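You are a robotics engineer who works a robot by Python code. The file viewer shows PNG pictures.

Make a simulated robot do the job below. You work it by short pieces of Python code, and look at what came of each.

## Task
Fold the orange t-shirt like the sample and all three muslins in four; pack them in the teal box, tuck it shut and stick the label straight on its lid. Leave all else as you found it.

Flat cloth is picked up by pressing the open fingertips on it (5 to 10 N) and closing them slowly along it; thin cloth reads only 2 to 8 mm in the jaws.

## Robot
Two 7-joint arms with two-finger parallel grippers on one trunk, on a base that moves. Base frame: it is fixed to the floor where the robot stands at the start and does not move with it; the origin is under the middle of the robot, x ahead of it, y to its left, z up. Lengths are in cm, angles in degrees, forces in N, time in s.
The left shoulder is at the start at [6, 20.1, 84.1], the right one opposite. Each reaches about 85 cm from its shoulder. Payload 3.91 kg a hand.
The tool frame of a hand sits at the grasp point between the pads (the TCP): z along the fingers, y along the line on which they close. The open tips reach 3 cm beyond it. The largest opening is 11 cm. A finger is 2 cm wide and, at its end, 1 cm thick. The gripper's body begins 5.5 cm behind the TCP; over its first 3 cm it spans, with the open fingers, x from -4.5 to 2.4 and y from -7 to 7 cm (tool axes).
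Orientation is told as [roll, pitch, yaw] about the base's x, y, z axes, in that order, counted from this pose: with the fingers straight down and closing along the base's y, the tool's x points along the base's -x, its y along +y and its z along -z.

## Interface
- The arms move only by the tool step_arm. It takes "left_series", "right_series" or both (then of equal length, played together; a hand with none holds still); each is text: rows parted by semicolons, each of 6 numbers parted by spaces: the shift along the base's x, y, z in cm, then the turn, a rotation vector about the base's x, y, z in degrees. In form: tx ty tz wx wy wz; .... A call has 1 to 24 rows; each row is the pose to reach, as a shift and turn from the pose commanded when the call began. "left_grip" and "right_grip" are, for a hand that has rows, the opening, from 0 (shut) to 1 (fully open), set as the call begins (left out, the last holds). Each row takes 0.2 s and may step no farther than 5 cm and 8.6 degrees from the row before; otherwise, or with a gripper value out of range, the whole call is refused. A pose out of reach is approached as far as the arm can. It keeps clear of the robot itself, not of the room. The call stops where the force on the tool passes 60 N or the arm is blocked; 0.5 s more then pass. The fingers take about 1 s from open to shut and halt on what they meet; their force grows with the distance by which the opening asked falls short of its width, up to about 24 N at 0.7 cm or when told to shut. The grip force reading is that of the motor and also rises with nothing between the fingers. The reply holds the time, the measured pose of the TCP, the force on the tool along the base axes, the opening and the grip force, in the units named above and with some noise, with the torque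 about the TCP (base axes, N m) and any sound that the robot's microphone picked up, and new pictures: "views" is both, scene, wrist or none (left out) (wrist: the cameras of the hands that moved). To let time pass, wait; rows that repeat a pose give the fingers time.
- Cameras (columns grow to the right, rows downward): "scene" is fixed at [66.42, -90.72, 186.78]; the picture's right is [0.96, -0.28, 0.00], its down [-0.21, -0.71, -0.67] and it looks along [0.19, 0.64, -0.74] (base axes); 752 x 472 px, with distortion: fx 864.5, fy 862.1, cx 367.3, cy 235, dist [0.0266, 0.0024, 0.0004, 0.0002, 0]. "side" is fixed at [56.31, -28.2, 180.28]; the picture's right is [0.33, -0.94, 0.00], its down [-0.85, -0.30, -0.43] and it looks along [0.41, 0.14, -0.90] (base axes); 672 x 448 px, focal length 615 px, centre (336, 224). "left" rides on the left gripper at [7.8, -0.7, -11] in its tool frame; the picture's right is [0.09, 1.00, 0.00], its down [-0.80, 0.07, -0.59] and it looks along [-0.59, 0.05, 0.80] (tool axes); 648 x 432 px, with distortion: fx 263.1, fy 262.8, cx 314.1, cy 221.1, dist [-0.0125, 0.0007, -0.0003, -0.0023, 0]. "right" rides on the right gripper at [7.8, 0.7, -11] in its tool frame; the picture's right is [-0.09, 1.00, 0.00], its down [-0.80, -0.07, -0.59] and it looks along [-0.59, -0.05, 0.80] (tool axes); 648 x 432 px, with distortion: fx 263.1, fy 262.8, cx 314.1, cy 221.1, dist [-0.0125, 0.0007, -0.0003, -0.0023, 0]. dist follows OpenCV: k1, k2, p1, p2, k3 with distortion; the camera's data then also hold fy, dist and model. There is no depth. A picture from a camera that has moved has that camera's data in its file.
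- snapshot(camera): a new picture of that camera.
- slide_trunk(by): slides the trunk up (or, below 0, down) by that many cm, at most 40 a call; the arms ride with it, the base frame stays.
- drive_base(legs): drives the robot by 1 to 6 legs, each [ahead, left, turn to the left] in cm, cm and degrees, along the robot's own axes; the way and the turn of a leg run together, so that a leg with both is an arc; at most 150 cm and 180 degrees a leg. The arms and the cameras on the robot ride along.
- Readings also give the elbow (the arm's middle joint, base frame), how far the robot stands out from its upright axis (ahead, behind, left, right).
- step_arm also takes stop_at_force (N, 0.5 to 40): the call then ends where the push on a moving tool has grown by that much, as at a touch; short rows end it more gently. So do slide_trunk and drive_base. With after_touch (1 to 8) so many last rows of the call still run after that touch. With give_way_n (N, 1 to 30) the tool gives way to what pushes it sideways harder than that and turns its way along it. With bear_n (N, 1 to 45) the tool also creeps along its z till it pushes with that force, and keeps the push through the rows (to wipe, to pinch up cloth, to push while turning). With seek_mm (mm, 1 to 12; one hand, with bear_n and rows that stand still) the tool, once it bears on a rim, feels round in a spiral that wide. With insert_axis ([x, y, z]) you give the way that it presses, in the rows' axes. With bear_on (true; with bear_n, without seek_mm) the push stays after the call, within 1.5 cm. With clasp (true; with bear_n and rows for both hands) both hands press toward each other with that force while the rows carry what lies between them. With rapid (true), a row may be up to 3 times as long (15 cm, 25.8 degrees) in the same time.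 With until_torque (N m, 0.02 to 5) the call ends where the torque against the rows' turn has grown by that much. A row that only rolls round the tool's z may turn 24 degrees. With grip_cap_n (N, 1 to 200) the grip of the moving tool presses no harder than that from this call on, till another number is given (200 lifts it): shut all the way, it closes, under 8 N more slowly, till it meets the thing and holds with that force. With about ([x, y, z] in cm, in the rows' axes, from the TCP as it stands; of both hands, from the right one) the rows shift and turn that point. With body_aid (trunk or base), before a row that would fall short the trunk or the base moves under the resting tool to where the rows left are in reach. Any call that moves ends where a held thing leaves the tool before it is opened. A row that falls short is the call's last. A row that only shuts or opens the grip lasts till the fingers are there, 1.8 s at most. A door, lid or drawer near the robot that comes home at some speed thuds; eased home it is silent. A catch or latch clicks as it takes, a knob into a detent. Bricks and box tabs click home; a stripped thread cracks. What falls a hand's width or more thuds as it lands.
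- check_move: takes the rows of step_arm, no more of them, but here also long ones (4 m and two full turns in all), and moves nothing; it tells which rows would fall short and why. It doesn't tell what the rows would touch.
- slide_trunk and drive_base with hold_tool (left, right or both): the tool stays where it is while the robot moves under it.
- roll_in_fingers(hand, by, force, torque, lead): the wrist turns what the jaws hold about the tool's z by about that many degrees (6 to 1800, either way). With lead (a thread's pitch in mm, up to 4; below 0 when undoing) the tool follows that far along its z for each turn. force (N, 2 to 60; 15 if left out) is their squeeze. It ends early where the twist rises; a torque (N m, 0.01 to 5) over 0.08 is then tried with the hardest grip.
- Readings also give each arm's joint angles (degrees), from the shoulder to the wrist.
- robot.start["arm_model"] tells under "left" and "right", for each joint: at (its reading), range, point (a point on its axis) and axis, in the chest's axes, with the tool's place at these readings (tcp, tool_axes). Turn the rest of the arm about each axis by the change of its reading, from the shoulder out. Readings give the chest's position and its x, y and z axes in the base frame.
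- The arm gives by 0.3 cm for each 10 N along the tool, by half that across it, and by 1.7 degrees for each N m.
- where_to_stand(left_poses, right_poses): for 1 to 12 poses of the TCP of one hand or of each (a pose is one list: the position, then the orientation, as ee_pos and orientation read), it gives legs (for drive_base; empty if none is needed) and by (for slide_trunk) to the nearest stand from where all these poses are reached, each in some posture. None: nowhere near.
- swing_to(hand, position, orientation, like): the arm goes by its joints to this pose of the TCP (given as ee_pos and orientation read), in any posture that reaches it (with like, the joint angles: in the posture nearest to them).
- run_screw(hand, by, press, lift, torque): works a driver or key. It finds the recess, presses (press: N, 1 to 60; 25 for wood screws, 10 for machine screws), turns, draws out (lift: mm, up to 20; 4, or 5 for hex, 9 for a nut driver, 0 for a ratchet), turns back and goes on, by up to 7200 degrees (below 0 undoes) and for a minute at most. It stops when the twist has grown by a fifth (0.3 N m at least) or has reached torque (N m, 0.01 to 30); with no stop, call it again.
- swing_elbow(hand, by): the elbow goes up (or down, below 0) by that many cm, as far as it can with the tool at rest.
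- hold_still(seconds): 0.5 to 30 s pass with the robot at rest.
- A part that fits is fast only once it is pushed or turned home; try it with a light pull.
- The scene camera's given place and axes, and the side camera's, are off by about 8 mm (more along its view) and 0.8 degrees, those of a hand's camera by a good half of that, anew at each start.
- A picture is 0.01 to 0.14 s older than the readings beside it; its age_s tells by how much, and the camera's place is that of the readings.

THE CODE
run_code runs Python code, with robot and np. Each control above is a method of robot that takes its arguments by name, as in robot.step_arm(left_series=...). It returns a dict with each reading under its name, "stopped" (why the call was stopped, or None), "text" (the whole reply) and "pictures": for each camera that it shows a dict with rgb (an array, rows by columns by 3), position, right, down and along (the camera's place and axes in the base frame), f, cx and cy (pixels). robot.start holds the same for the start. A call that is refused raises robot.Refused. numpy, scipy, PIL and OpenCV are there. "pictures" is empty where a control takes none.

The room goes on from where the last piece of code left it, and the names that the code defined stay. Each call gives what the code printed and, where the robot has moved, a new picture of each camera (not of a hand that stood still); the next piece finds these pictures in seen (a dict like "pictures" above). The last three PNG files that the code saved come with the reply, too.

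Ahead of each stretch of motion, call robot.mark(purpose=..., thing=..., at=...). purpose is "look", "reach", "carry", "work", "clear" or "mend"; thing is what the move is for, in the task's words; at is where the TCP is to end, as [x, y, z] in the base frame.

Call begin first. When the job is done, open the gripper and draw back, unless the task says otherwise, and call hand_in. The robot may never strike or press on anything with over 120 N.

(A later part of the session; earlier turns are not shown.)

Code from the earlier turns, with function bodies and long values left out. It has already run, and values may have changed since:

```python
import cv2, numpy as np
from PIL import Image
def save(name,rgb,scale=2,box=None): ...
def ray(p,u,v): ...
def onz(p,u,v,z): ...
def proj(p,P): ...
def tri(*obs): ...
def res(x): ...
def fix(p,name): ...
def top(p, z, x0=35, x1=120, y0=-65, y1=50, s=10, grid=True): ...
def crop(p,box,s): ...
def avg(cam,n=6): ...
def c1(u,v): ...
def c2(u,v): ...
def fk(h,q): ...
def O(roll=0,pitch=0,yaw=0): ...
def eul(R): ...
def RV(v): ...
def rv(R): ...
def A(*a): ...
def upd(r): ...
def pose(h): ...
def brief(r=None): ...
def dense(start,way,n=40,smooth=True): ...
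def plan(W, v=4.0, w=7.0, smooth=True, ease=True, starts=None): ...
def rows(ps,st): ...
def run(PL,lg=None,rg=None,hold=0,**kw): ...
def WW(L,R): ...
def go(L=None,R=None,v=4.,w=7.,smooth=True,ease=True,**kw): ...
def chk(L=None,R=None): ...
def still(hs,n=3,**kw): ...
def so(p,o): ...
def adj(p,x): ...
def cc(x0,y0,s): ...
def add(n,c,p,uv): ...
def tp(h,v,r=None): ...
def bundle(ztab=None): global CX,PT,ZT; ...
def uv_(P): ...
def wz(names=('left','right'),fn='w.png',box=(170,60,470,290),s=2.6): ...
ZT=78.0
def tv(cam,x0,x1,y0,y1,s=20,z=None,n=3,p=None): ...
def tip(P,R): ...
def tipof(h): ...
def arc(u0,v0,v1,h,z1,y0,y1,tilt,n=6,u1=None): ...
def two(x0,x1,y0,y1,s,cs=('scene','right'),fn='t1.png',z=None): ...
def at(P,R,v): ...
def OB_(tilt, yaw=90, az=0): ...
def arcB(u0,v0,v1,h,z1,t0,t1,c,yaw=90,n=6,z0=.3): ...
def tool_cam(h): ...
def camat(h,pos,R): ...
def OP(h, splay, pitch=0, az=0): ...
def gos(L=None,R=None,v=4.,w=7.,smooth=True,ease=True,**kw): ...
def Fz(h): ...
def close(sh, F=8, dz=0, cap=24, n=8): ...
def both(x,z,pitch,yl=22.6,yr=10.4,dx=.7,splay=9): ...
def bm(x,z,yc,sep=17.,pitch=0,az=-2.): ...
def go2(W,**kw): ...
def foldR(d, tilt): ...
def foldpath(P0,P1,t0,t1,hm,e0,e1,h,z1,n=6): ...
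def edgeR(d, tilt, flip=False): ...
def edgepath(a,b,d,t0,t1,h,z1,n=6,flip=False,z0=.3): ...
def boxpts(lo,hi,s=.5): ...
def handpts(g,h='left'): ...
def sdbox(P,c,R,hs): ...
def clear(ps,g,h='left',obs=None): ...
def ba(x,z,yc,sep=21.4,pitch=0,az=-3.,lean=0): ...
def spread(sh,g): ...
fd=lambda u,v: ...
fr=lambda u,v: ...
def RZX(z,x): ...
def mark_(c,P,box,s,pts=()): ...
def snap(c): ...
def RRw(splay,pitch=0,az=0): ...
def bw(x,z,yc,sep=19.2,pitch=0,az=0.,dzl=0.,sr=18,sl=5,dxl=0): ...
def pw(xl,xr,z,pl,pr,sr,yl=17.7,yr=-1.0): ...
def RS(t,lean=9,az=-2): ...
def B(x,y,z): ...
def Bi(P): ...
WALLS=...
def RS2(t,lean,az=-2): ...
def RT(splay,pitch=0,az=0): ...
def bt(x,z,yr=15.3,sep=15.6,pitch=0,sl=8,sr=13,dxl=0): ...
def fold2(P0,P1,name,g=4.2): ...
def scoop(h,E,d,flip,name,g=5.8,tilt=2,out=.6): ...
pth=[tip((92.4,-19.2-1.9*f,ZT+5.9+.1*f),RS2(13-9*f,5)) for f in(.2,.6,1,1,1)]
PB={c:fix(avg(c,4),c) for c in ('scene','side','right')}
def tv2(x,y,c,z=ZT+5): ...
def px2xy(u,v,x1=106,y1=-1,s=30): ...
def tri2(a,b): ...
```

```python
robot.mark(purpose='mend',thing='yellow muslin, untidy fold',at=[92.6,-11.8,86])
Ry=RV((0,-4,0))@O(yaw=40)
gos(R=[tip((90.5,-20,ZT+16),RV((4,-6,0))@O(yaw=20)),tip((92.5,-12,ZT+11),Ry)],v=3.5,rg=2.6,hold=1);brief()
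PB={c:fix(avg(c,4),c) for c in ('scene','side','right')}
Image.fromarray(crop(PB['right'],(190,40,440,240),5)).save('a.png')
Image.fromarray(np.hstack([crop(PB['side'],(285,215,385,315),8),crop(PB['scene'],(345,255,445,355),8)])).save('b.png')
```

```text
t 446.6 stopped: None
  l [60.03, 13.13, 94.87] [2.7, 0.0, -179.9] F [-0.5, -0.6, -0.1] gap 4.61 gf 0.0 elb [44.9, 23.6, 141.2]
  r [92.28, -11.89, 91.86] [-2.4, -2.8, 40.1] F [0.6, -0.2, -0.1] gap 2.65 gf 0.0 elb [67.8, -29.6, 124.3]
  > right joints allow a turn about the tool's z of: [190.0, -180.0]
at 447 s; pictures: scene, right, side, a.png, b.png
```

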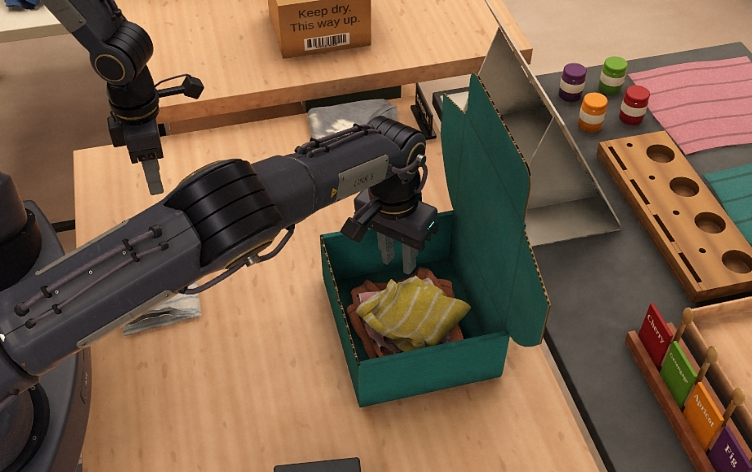

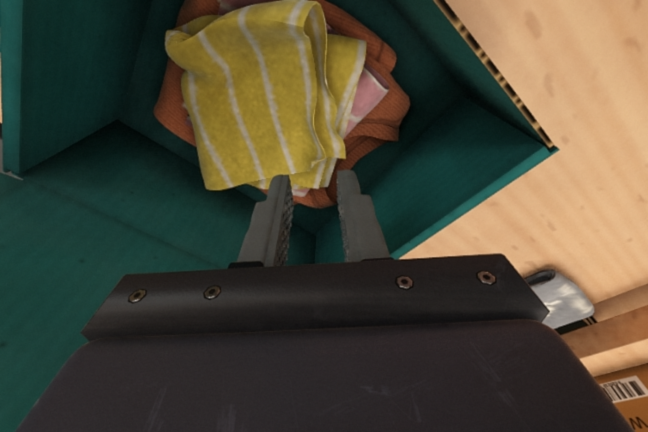

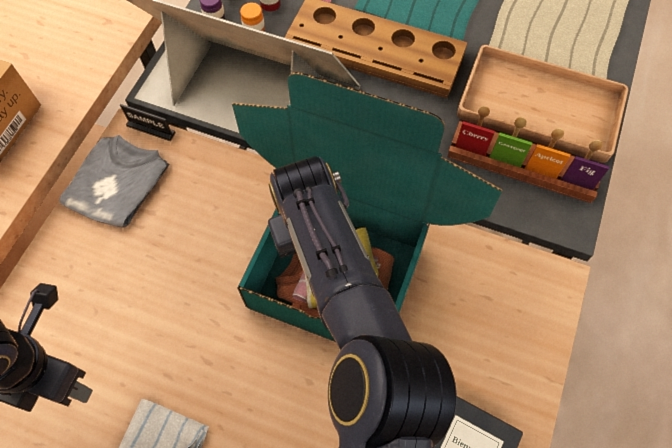

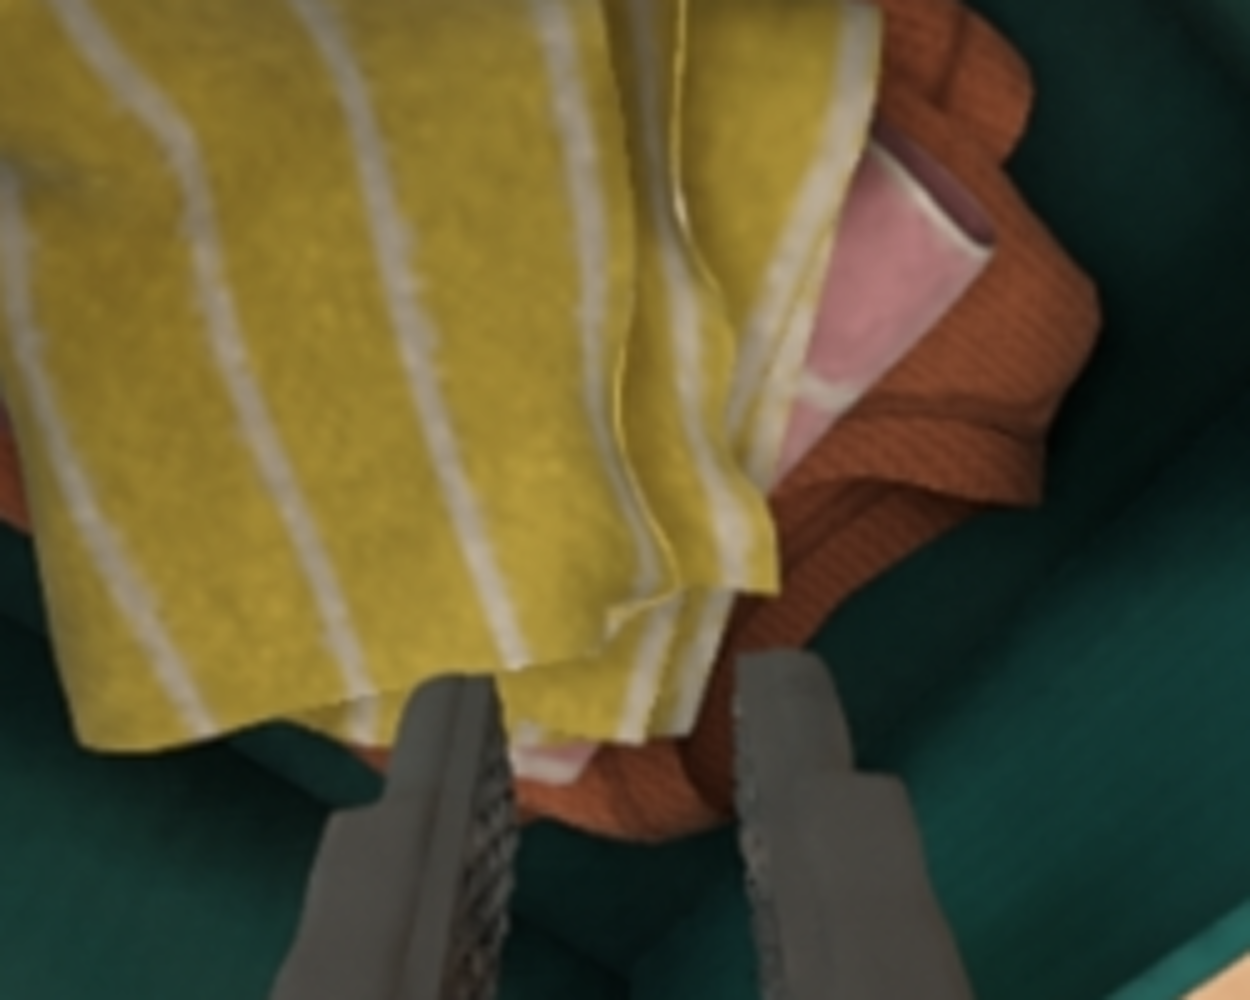

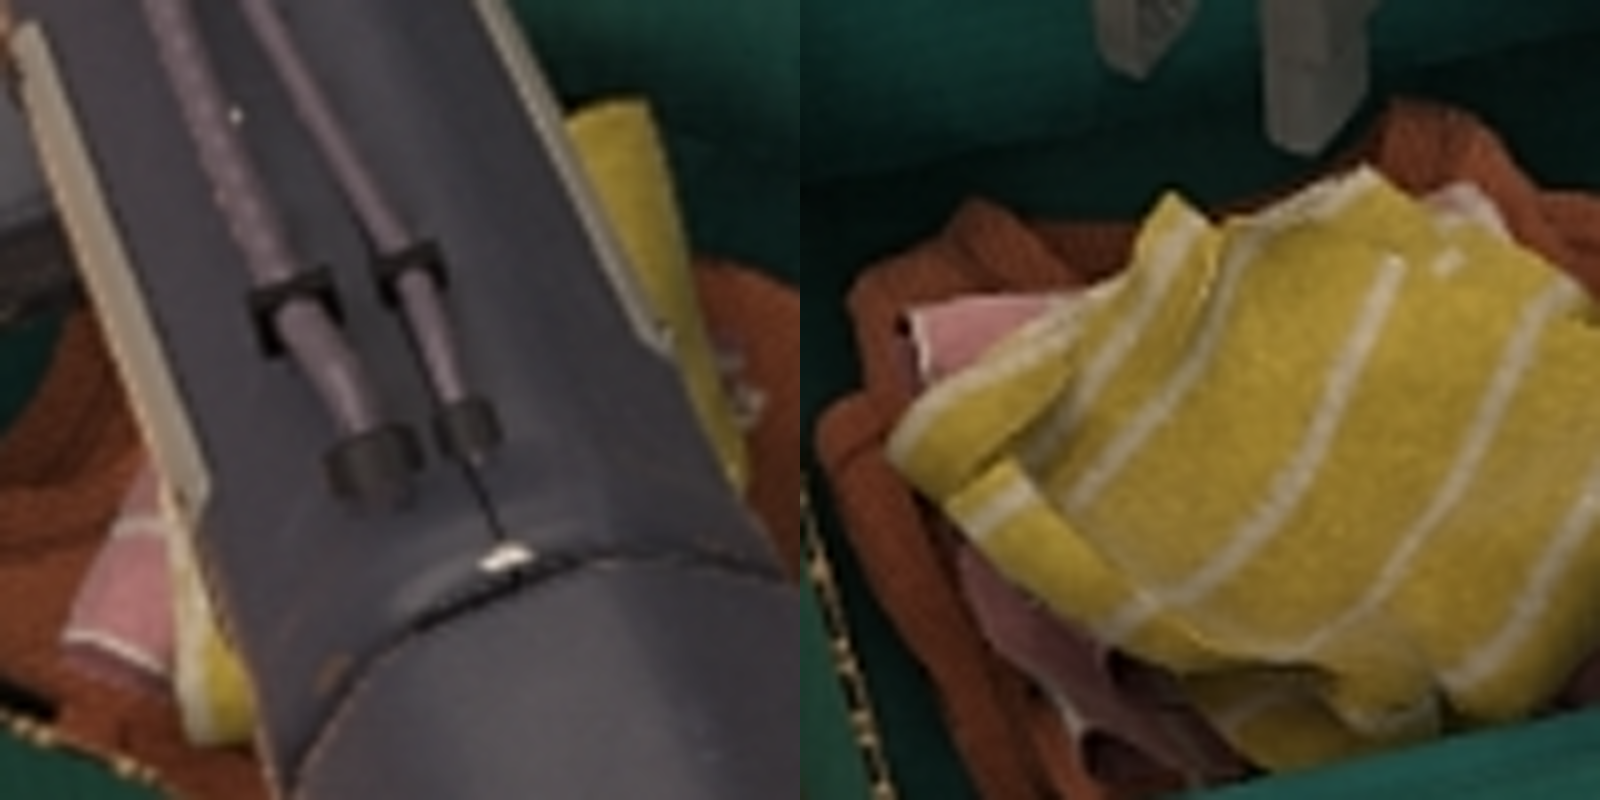

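```python
cr=cc(190,40,5);cs_=cc(345,255,8)
for n,a,b in (('L4c',(676,590),(415,232)),('L3c',(778,592),(370,192)),('stripe',(512,665),(592,258)),('L4tip',(608,612),(440,225))):
    X,e=tri((PB['right'],*cr(*a)),(PB['scene'],*cs_(*b)));print(n,(X-A(0,0,ZT)).round(1),e)
for uv in ((640,490),(618,400),(633,260),(735,370),(680,210)):
    o,d=ray(PB['right'],*cr(*uv));print(uv,[((o+d*(z+ZT-o[2])/d[2])[:2].round(1).tolist(),((proj(PB['scene'],o+d*(z+ZT-o[2])/d[2])[0]-[345,255]+.5)*8+[800,0]).round().tolist()) for z in (4.5,5.5,6.5)])
```

```text
L4c [ 92.8 -10.7   4.9] [0.21, 0.21]
L3c [92.3 -9.1  4.2] [0.04, 0.04]
stripe [ 95.9 -12.    4.4] [0.1, 0.1]
L4tip [ 93.  -11.8   6.4] [0.29, 0.29]
(640, 490) [([92.2, -12.0], [1211.0, 295.0]), ([91.8, -12.2], [1197.0, 275.0]), ([91.5, -12.4], [1184.0, 254.0])]
(618, 400) [([91.2, -13.1], [1181.0, 348.0]), ([90.9, -13.2], [1168.0, 325.0]), ([90.6, -13.4], [1156.0, 302.0])]
(633, 260) [([89.5, -14.0], [1109.0, 405.0]), ([89.3, -14.1], [1100.0, 380.0]), ([89.1, -14.2], [1091.0, 354.0])]
(735, 370) [([89.8, -11.9], [1095.0, 319.0]), ([89.6, -12.1], [1086.0, 298.0]), ([89.4, -12.4], [1078.0, 276.0])]
(680, 210) [([88.6, -13.9], [1061.0, 410.0]), ([88.4, -14.0], [1054.0, 384.0]), ([88.3, -14.1], [1047.0, 358.0])]
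at 447 s; pictures: none, as the robot has not moved
```

```python
Ry=RV((0,-3,0))@O(yaw=43);pc=A(94.4,-13.7)
print(clear([tip((*pc,ZT+3.1),Ry)],3.7,'right',WALLS))
gos(R=[tip((*pc,ZT+7),Ry),tip((*pc,ZT+3.1),Ry)],v=2,rg=3.7,hold=1)
im1=crop(avg('right',2),(170,40,470,260),3)
still(['right'],8,rg=0,grip_cap_n=24);brief()
gos(R=[tip((pc[0],pc[1]-.5,ZT+8),Ry)],v=2,hold=1,grip_cap_n=200);brief()
Image.fromarray(np.hstack([im1,crop(avg('right',2),(170,40,470,260),3)])).save('a.png')
Image.fromarray(crop(avg('scene',2),(335,245,485,375),6)).save('b.png')
```

```text
{('body', 'back'): 1.9, ('body', 'lw'): 1.8, ('body', 'lid'): 1.4, ('body', 'dust'): 1.4, ('upper', 'lid'): 0.9, ('upper', 'dust'): 0.9}
t 454.9 stopped: None
  l [60.04, 13.13, 94.87] [2.7, 0.0, -179.9] F [-0.5, -0.6, -0.3] gap 4.61 gf 0.0 elb [44.9, 23.6, 141.2]
  r [94.23, -13.76, 84.08] [-2.0, -2.3, 43.0] F [0.3, 0.0, 0.1] gap 0.22 gf 8.1 elb [69.1, -29.1, 117.9]
  > right joints allow a turn about the tool's z of: [190.0, -160.0]
t 456.0 stopped: None
  l [60.03, 13.13, 94.87] [2.7, 0.0, -179.9] F [-0.5, -0.5, -0.2] gap 4.61 gf 0.1 elb [44.9, 23.6, 141.2]
  r [94.27, -14.14, 88.99] [-2.0, -2.4, 43.0] F [0.2, -0.1, -0.4] gap 0.22 gf 8.4 elb [68.7, -30.0, 121.4]
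  > right joints allow a turn about the tool's z of: [190.0, -170.0]
at 456 s; pictures: scene, right, side, a.png, b.png
```

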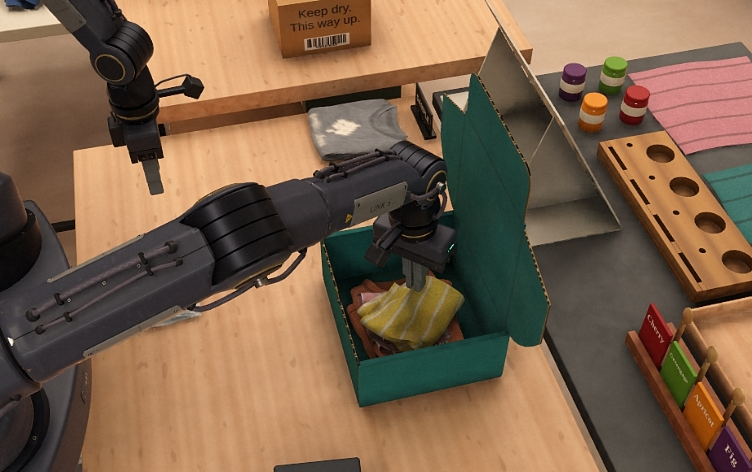

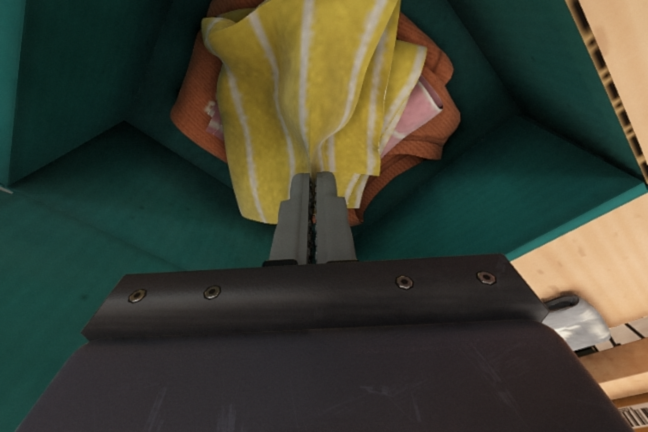

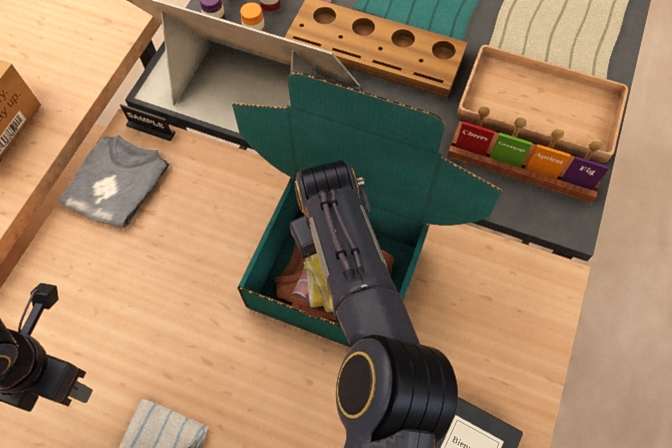

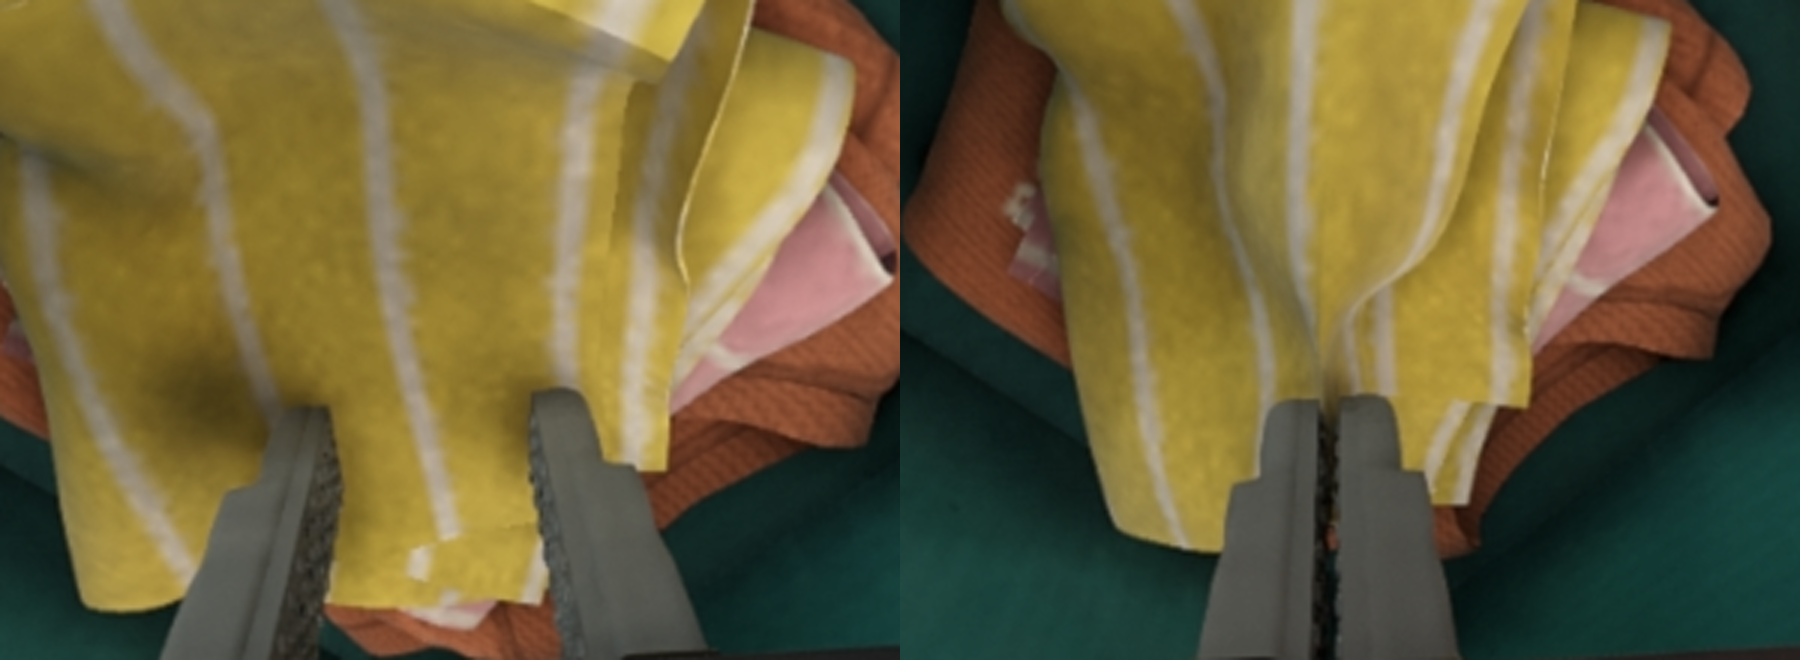

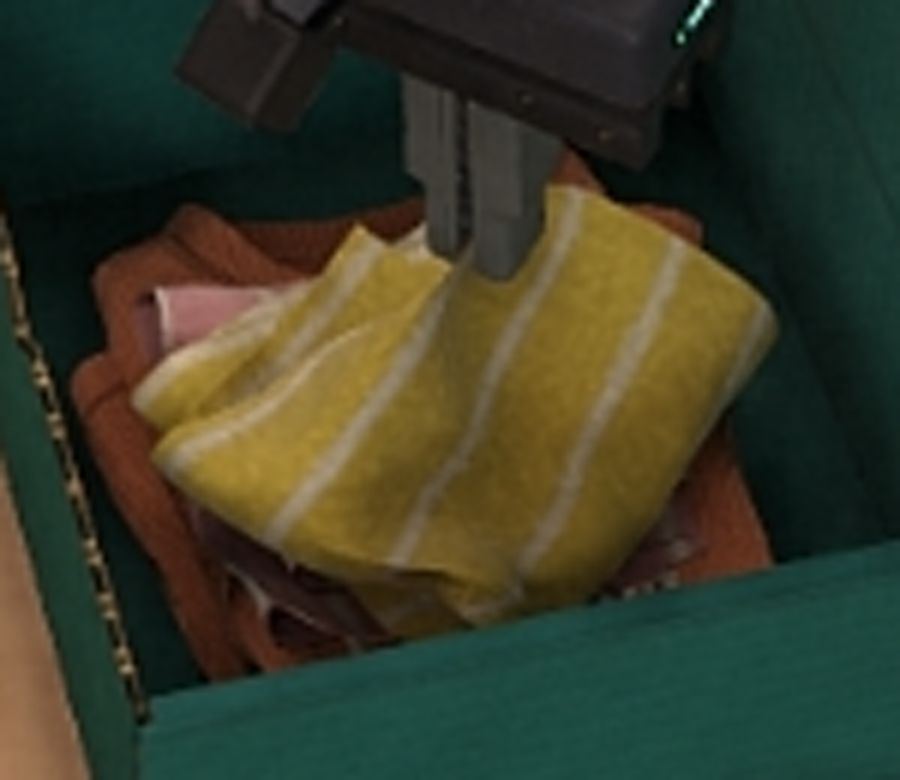

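```python
robot.mark(purpose='mend',thing='yellow muslin, refold',at=[70,-4,117])
pth=[tip((93.5,-15.5,ZT+15),Ry),tip((92,-16,ZT+25),RV((0,-6,0))@O(yaw=45)),tip((89,-15,ZT+36),RV((0,-12,0))@O(yaw=50)),tip((82,-11,ZT+40),RV((0,-8,0))@O(yaw=65)),tip((70,-4,ZT+37),O(yaw=90))]
gos(R=pth,v=3,w=6,rg=0,hold=5,grip_cap_n=200);brief()
PB={c:snap(c) for c in ('scene','side','right','left')}
Image.fromarray(np.hstack([crop(PB['right'],(200,0,420,240),3.5),crop(PB['scene'],(150,80,300,290),4)])).save('a.png')
```

```text
t 461.1 stopped: None
  l [60.03, 13.14, 94.87] [2.7, 0.0, -179.9] F [-0.4, -0.6, -0.1] gap 4.61 gf 0.1 elb [45.0, 23.6, 141.1]
  r [70.03, -4.0, 117.87] [0.1, 0.1, 89.8] F [0.3, -0.2, -0.2] gap 0.22 gf 7.1 elb [56.7, -32.3, 140.9]
  > right joints allow a turn about the tool's z of: [260.0, -160.0]
at 463 s; pictures: scene, right, side, a.png
```

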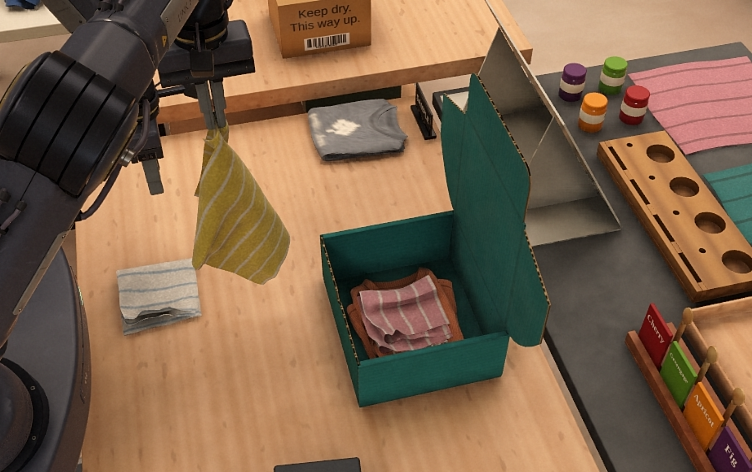

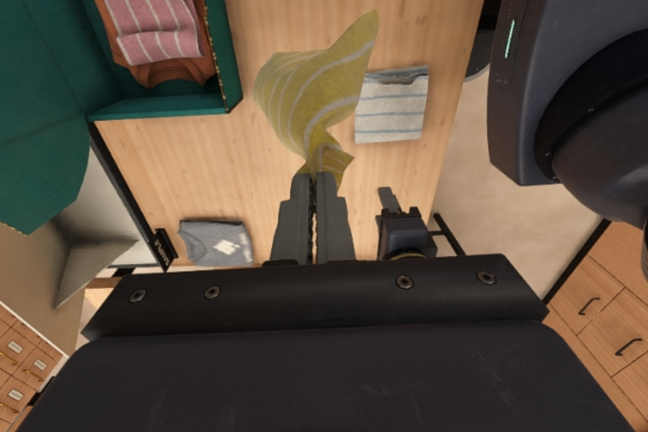

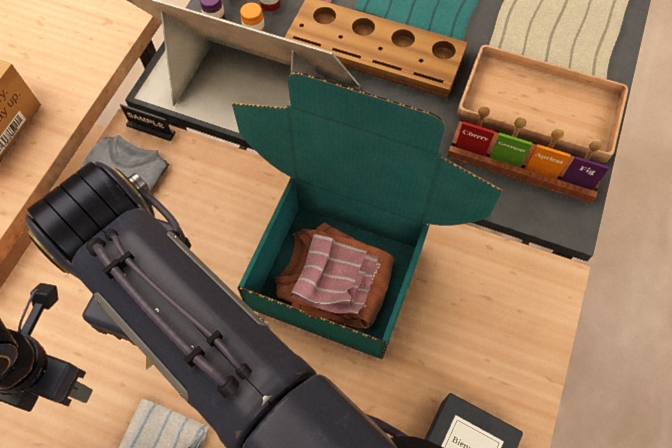

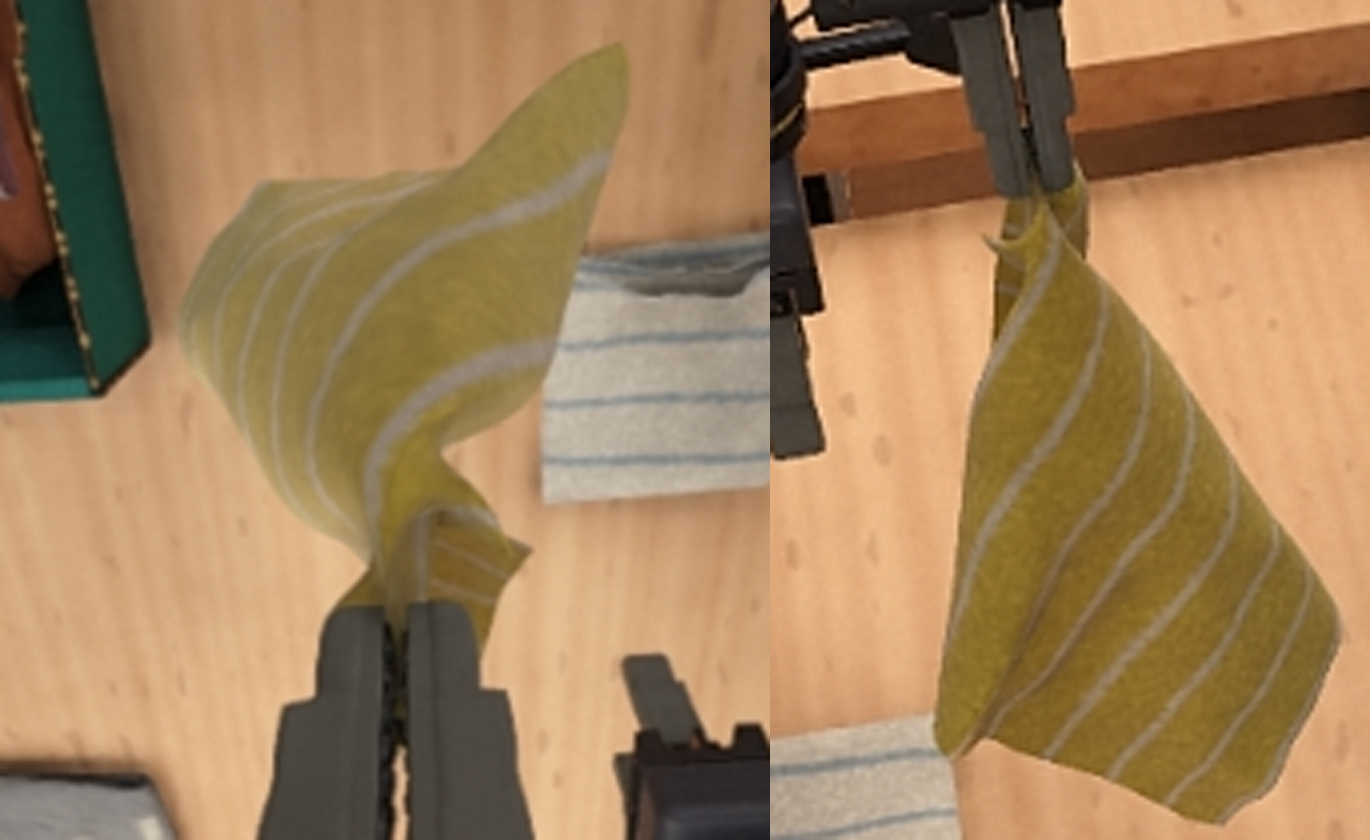

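```python
upd(robot.hold_still(seconds=1.))
PB={c:fix(avg(c,3),c) for c in ('scene','side','right')}
Image.fromarray(np.hstack([crop(PB['right'],(270,110,380,220),7),crop(PB['scene'],(170,115,250,225),7),crop(PB['side'],(120,320,190,430),7)])).save('a.png')
Image.fromarray(np.hstack([top(PB[c],ZT+3.5,80,106,-29,-1,26) for c in ('side','scene')])).save('t1.png')
```

```text
at 467 s; pictures: scene, side, a.png, t1.png
```

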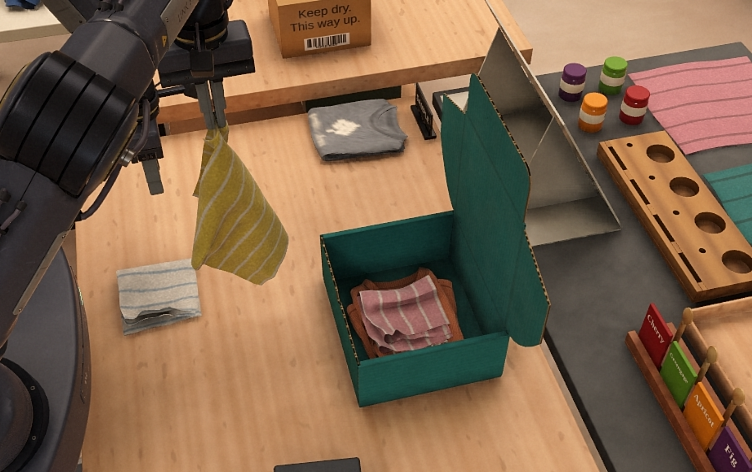

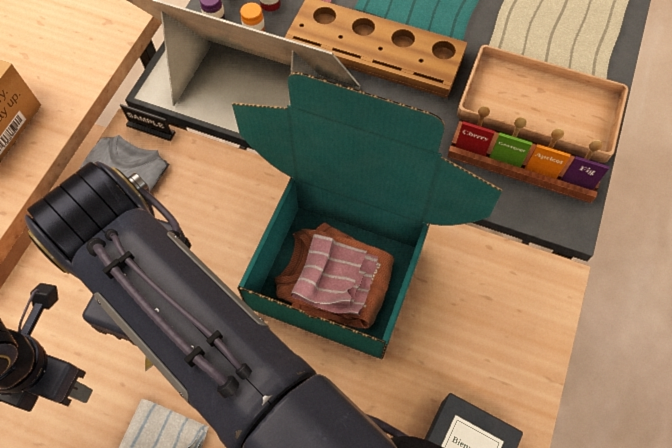

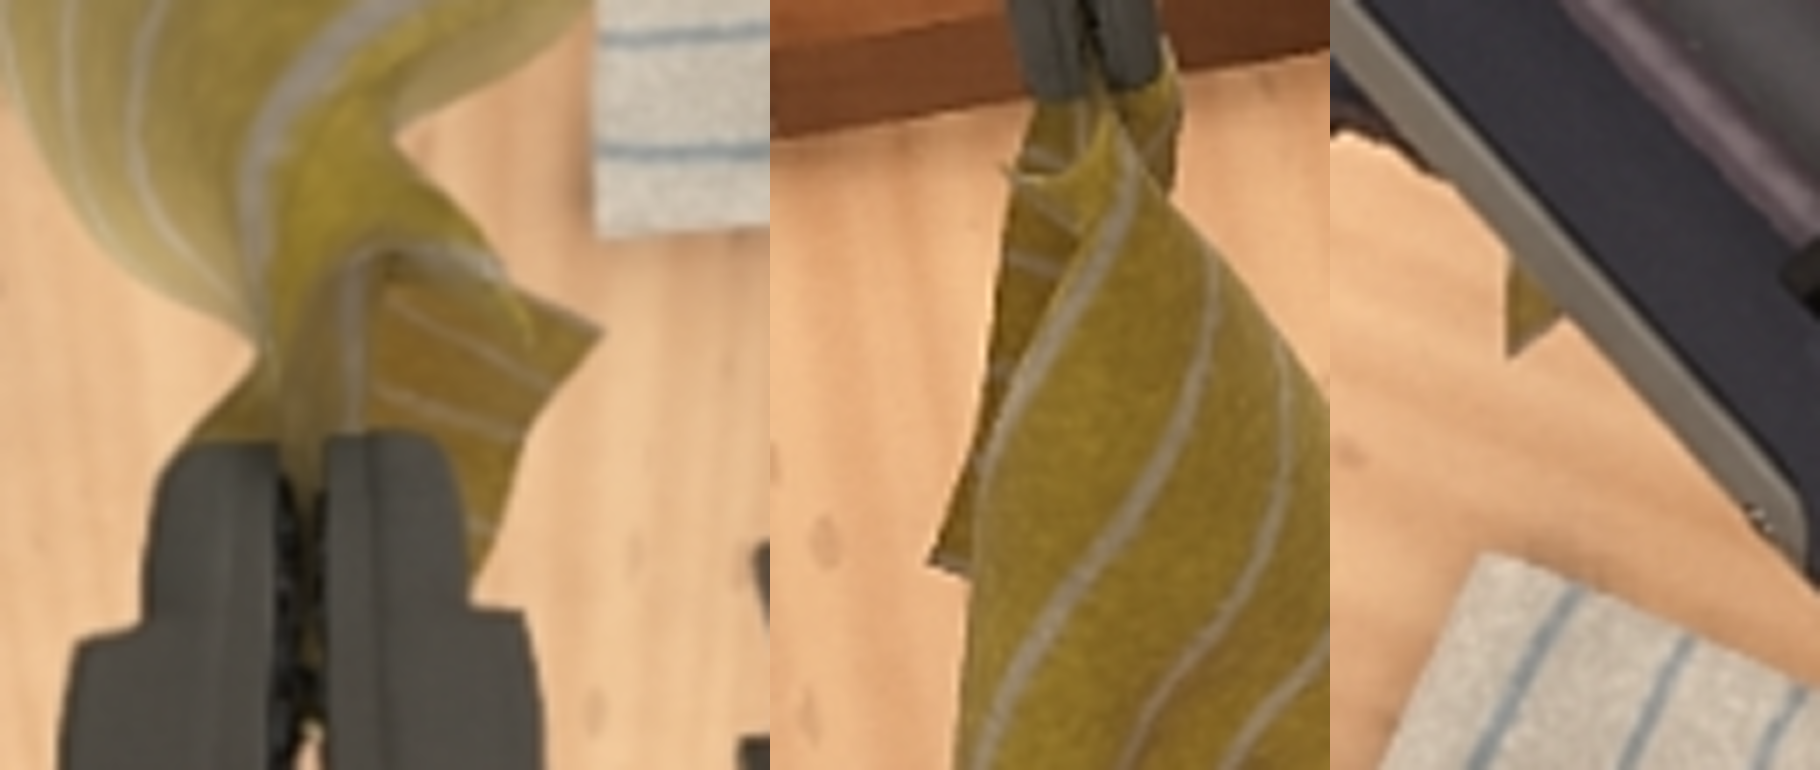

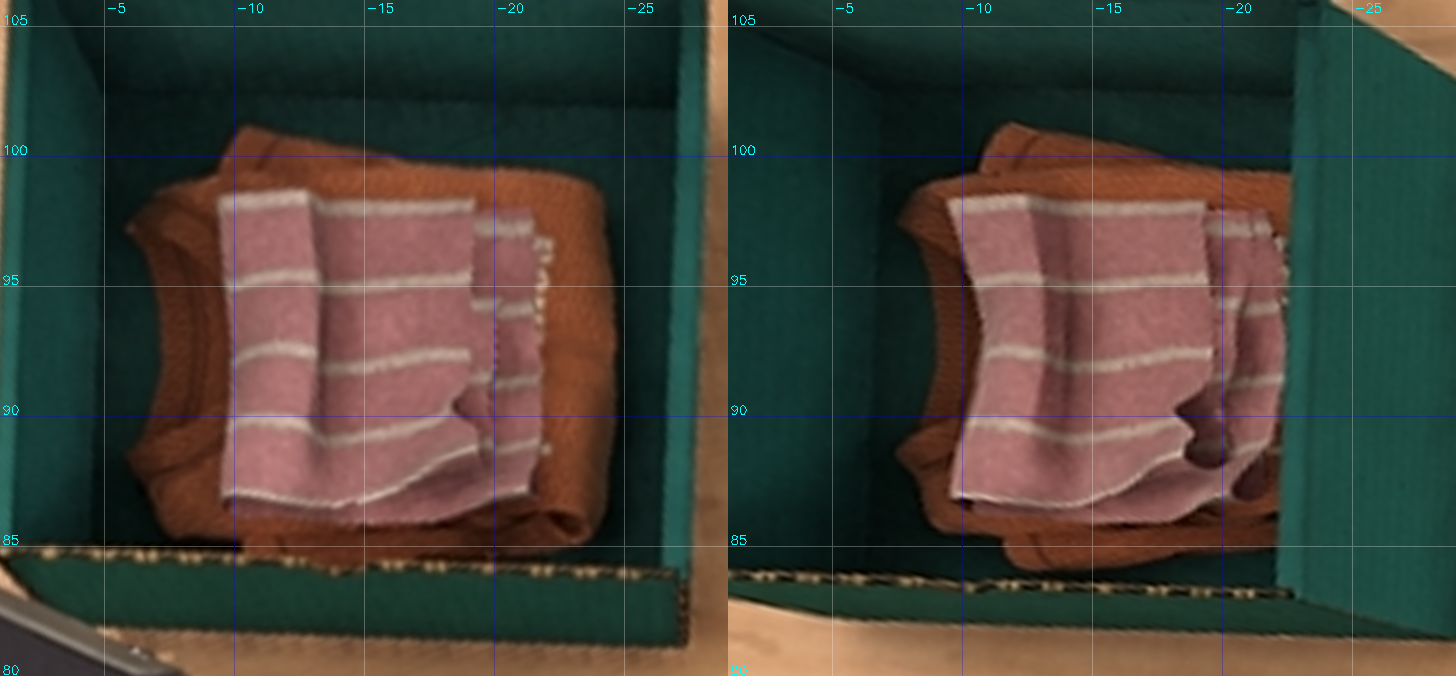

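```python
cr=cc(270,110,7);cs_=cc(170,115,7);cd=cc(120,320,7)
a=tri((PB['right'],*cr(606,330)),(PB['scene'],*cs_(158,565)),(PB['side'],*cd(178,357)));print(a);Ac=a[0]
print(tri((PB['right'],*cr(520,292)),(PB['scene'],*cs_(200,578))))
for uv in ((540,297),(500,280)):
    o,d=ray(PB['right'],*cr(*uv));print([(o+d*(z-o[2])/d[2]).round(1) for z in (Ac[2]-1.5,Ac[2],Ac[2]+1.5)])
o,d=ray(PB['side'],*cd(232,318));print([(o+d*(z-o[2])/d[2]).round(1) for z in (Ac[2]-1.5,Ac[2],Ac[2]+1.5)])
print('cross edge',tri((PB['right'],*cr(555,385)),(PB['scene'],*cs_(190,480))),tri((PB['right'],*cr(523,435)),(PB['scene'],*cs_(215,375))))
print(tipof('right'))
```

```text
(array([65.26,  2.04, 97.57]), [0.02, 0.02, 0.01])
(array([66.4 ,  1.27, 97.61]), [0.4, 0.4])
[array([66.3,  2. , 96.1]), array([66.4,  1.3, 97.6]), array([66.6,  0.7, 99.1])]
[array([67. ,  1.6, 96.1]), array([67.1,  1. , 97.6]), array([67.2,  0.4, 99.1])]
[array([66.4,  1.9, 96.1]), array([66.3,  1.4, 97.6]), array([66.1,  0.9, 99.1])]
cross edge (array([66.32,  2.06, 99.72]), [0.09, 0.09]) (array([ 67.2 ,   1.18, 103.24]), [0.05, 0.05])
[ 70.02  -4.02 114.88]
at 467 s; pictures: none, as the robot has not moved
```

```python
Rl=OP('left',78,0,36);u=Rl[:,2];print(u)
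Eg=A(65.7,2.0,98.8)
pth=[tip((59,16,ZT+17),OP('left',15,0,-45)),tip((59.5,13.5,ZT+21),OP('left',55,0,15)),tip(Eg-u*6,Rl)]
robot.mark(purpose='reach',thing='yellow muslin, second corner',at=list(tip(Eg+u*2.4,Rl)[0].round(1)))
chk(L=pth+[tip(Eg+u*2.4,Rl)])
gos(L=pth,v=3,w=7.5,lg=4.2,hold=1);brief()
PB={c:snap(c) for c in ('left','right','scene')}
Image.fromarray(np.hstack([mark_('right',PB,(270,90,430,250),5,[Ac]),mark_('left',PB,(230,90,390,250),5,[Ac])])).save('a.png')
```

```text
[ 0.57 -0.79 -0.21]
every row is in reach
t 472.1 stopped: None
  l [60.55, 9.0, 100.62] [1.7, -78.1, -55.6] F [-1.6, -1.8, 0.6] gap 4.2 gf 0.1 elb [35.7, 34.0, 132.0]
  r [70.03, -4.0, 117.87] [0.1, 0.1, 89.8] F [0.2, -0.3, -0.2] gap 0.22 gf 8.0 elb [56.7, -32.4, 140.9]
  > left joints allow a turn about the tool's z of: [110.0, -350.0]
at 472 s; pictures: scene, left, side, a.png
```

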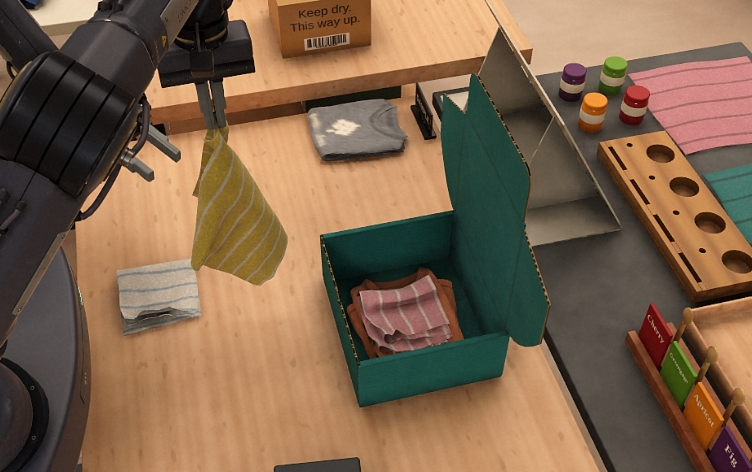

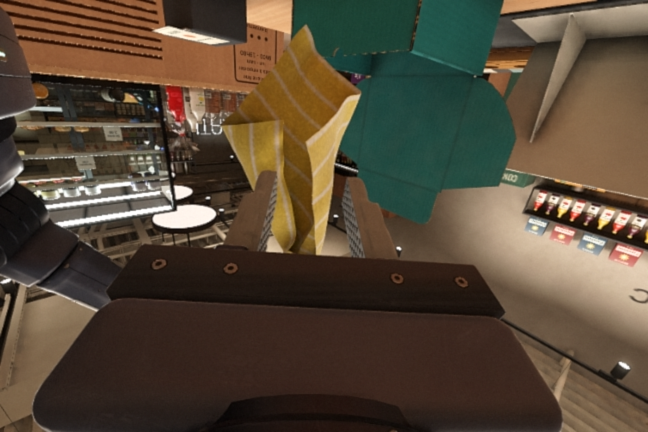

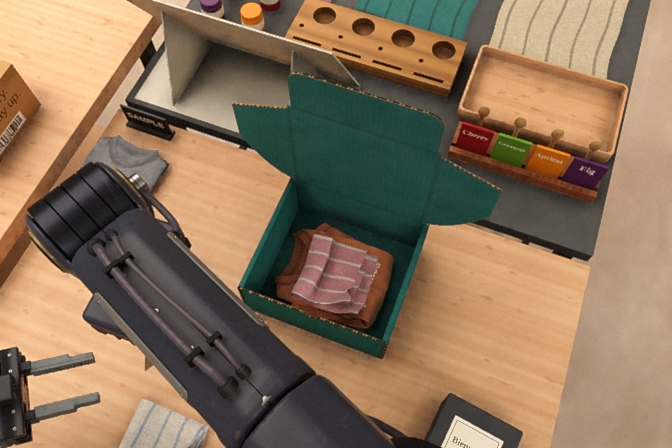

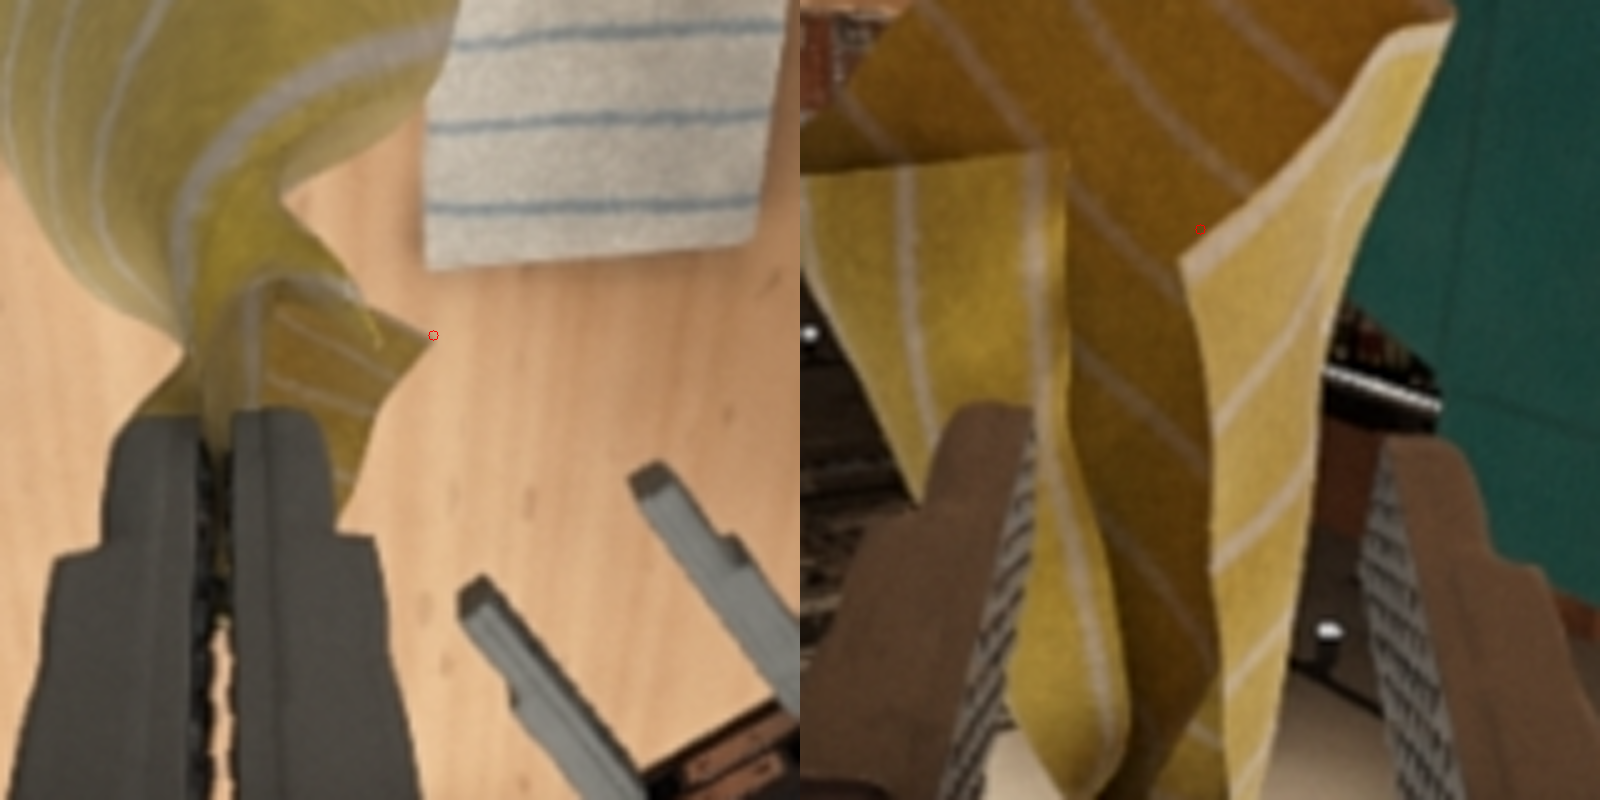

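```python
nn=A(.81,.59,0)
gos(L=[tip(Eg+nn*.3,Rl),tip(Eg+u*2.3+nn*.45+A(0,0,.3),Rl)],v=2,hold=1)
still(['left'],7,lg=0,grip_cap_n=24);brief()
Image.fromarray(np.hstack([crop(snap('right'),(270,90,430,250),4),crop(snap('left'),(230,90,390,250),4)])).save('a.png')
TL=tipof('left');TR=tipof('right');print(TL,TR,np.linalg.norm(TL-TR))
```

```text
t 475.9 stopped: None
  l [65.64, 2.88, 99.35] [-1.0, -78.1, -53.1] F [-1.6, -1.8, 0.4] gap 0.18 gf 23.9 elb [35.5, 38.4, 119.9]
  r [70.03, -4.0, 117.88] [0.1, 0.1, 89.8] F [0.2, -0.2, 0.1] gap 0.22 gf 8.2 elb [57.0, -32.5, 140.8]
  > left joints allow a turn about the tool's z of: [120.0, -360.0]
[67.36  0.5  98.73] [ 70.02  -4.01 114.88] 16.975966687898282
at 476 s; pictures: scene, left, side, a.png
```

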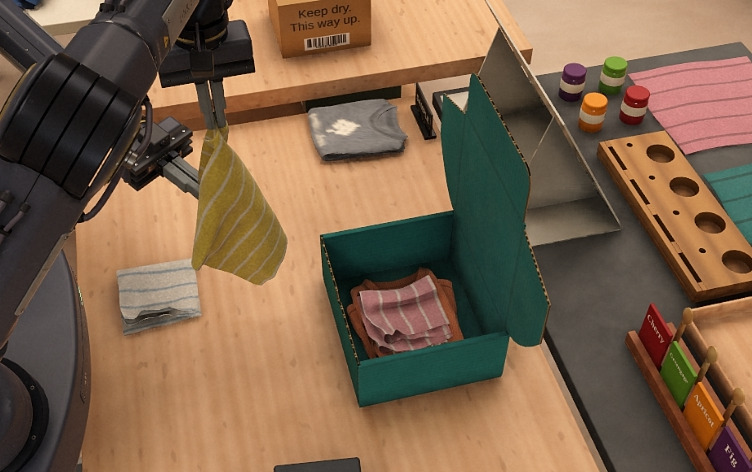

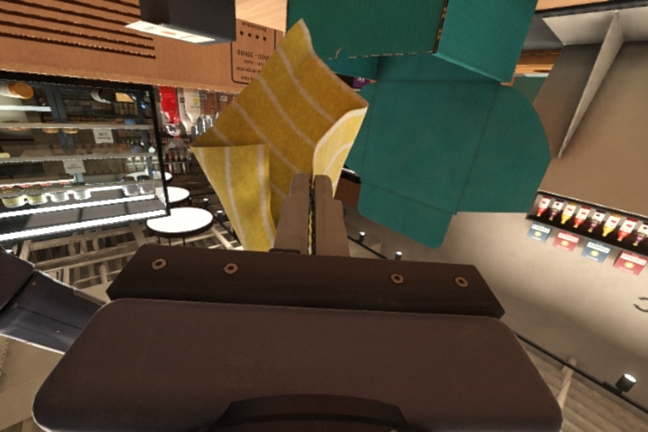

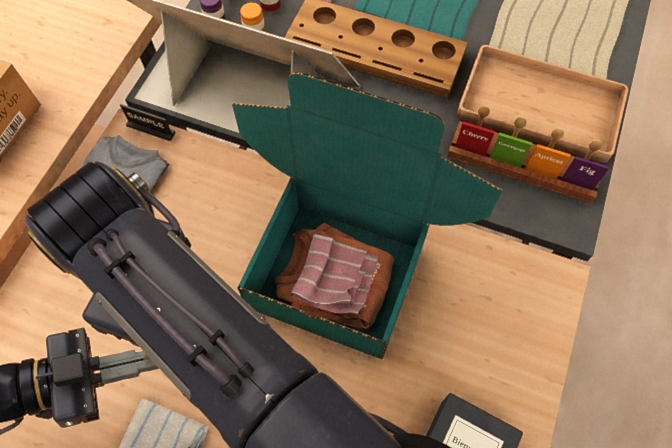

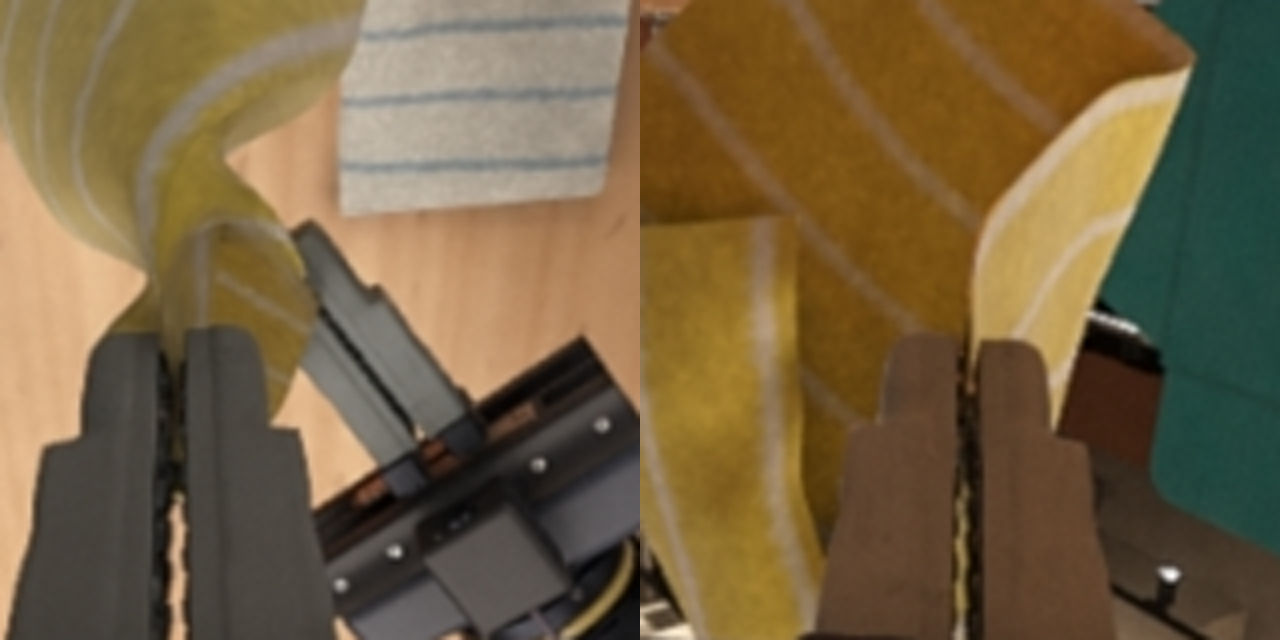

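```python
def by(x,z,yl=-7.8,sep=17.3,pitch=0,dzl=0,sr=8,sl=5,dxl=0,pr=None): return tip((x+dxl,yl,ZT+z+dzl),OP('left',sl,pitch)),tip((x,yl-sep,ZT+z),RRw(sr,pitch if pr is None else pr))
W=[]
TR1=A(61,-25,ZT+27.5)
for f in (.25,.5,.75):
    ph=np.radians(15+75*f);tr=TR+(TR1-TR)*f
    tl=tr+A(-2.5*(1-f),16.6*np.sin(ph),-16.6*np.cos(ph))
    W.append((tip(tl,OP('left',78-73*f,0,36*(1-f))),tip(tr,RV((8*f,0,0))@O(yaw=90+90*f))))
W.append(by(61,27.5,sep=17.0,dzl=-.8))
robot.mark(purpose='work',thing='yellow muslin, spread it',at=list(W[-1][0][0].round(1)))
go2(W,v=3,w=6,hold=4,grip_cap_n=200);brief()
PB={c:snap(c) for c in ('left','right','scene')}
Image.fromarray(np.hstack([crop(PB['right'],(60,20,420,250),2.6),crop(PB['left'],(250,40,380,270),2.6)])).save('a.png')
```

```text
t 481.0 stopped: None
  l [60.98, -7.61, 107.57] [0.2, -5.2, -89.9] F [-0.4, -0.6, -0.2] gap 0.18 gf 24.3 elb [45.3, 15.3, 145.2]
  r [61.0, -25.22, 108.39] [-8.1, -0.1, 180.0] F [0.5, -0.2, -0.2] gap 0.22 gf 8.2 elb [45.0, -50.9, 142.9]
  > left joints allow a turn about the tool's z of: [180.0, -220.0]
  > right joints allow a turn about the tool's z of: [310.0, -80.0]
at 481 s; pictures: scene, right, left, side, a.png
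```

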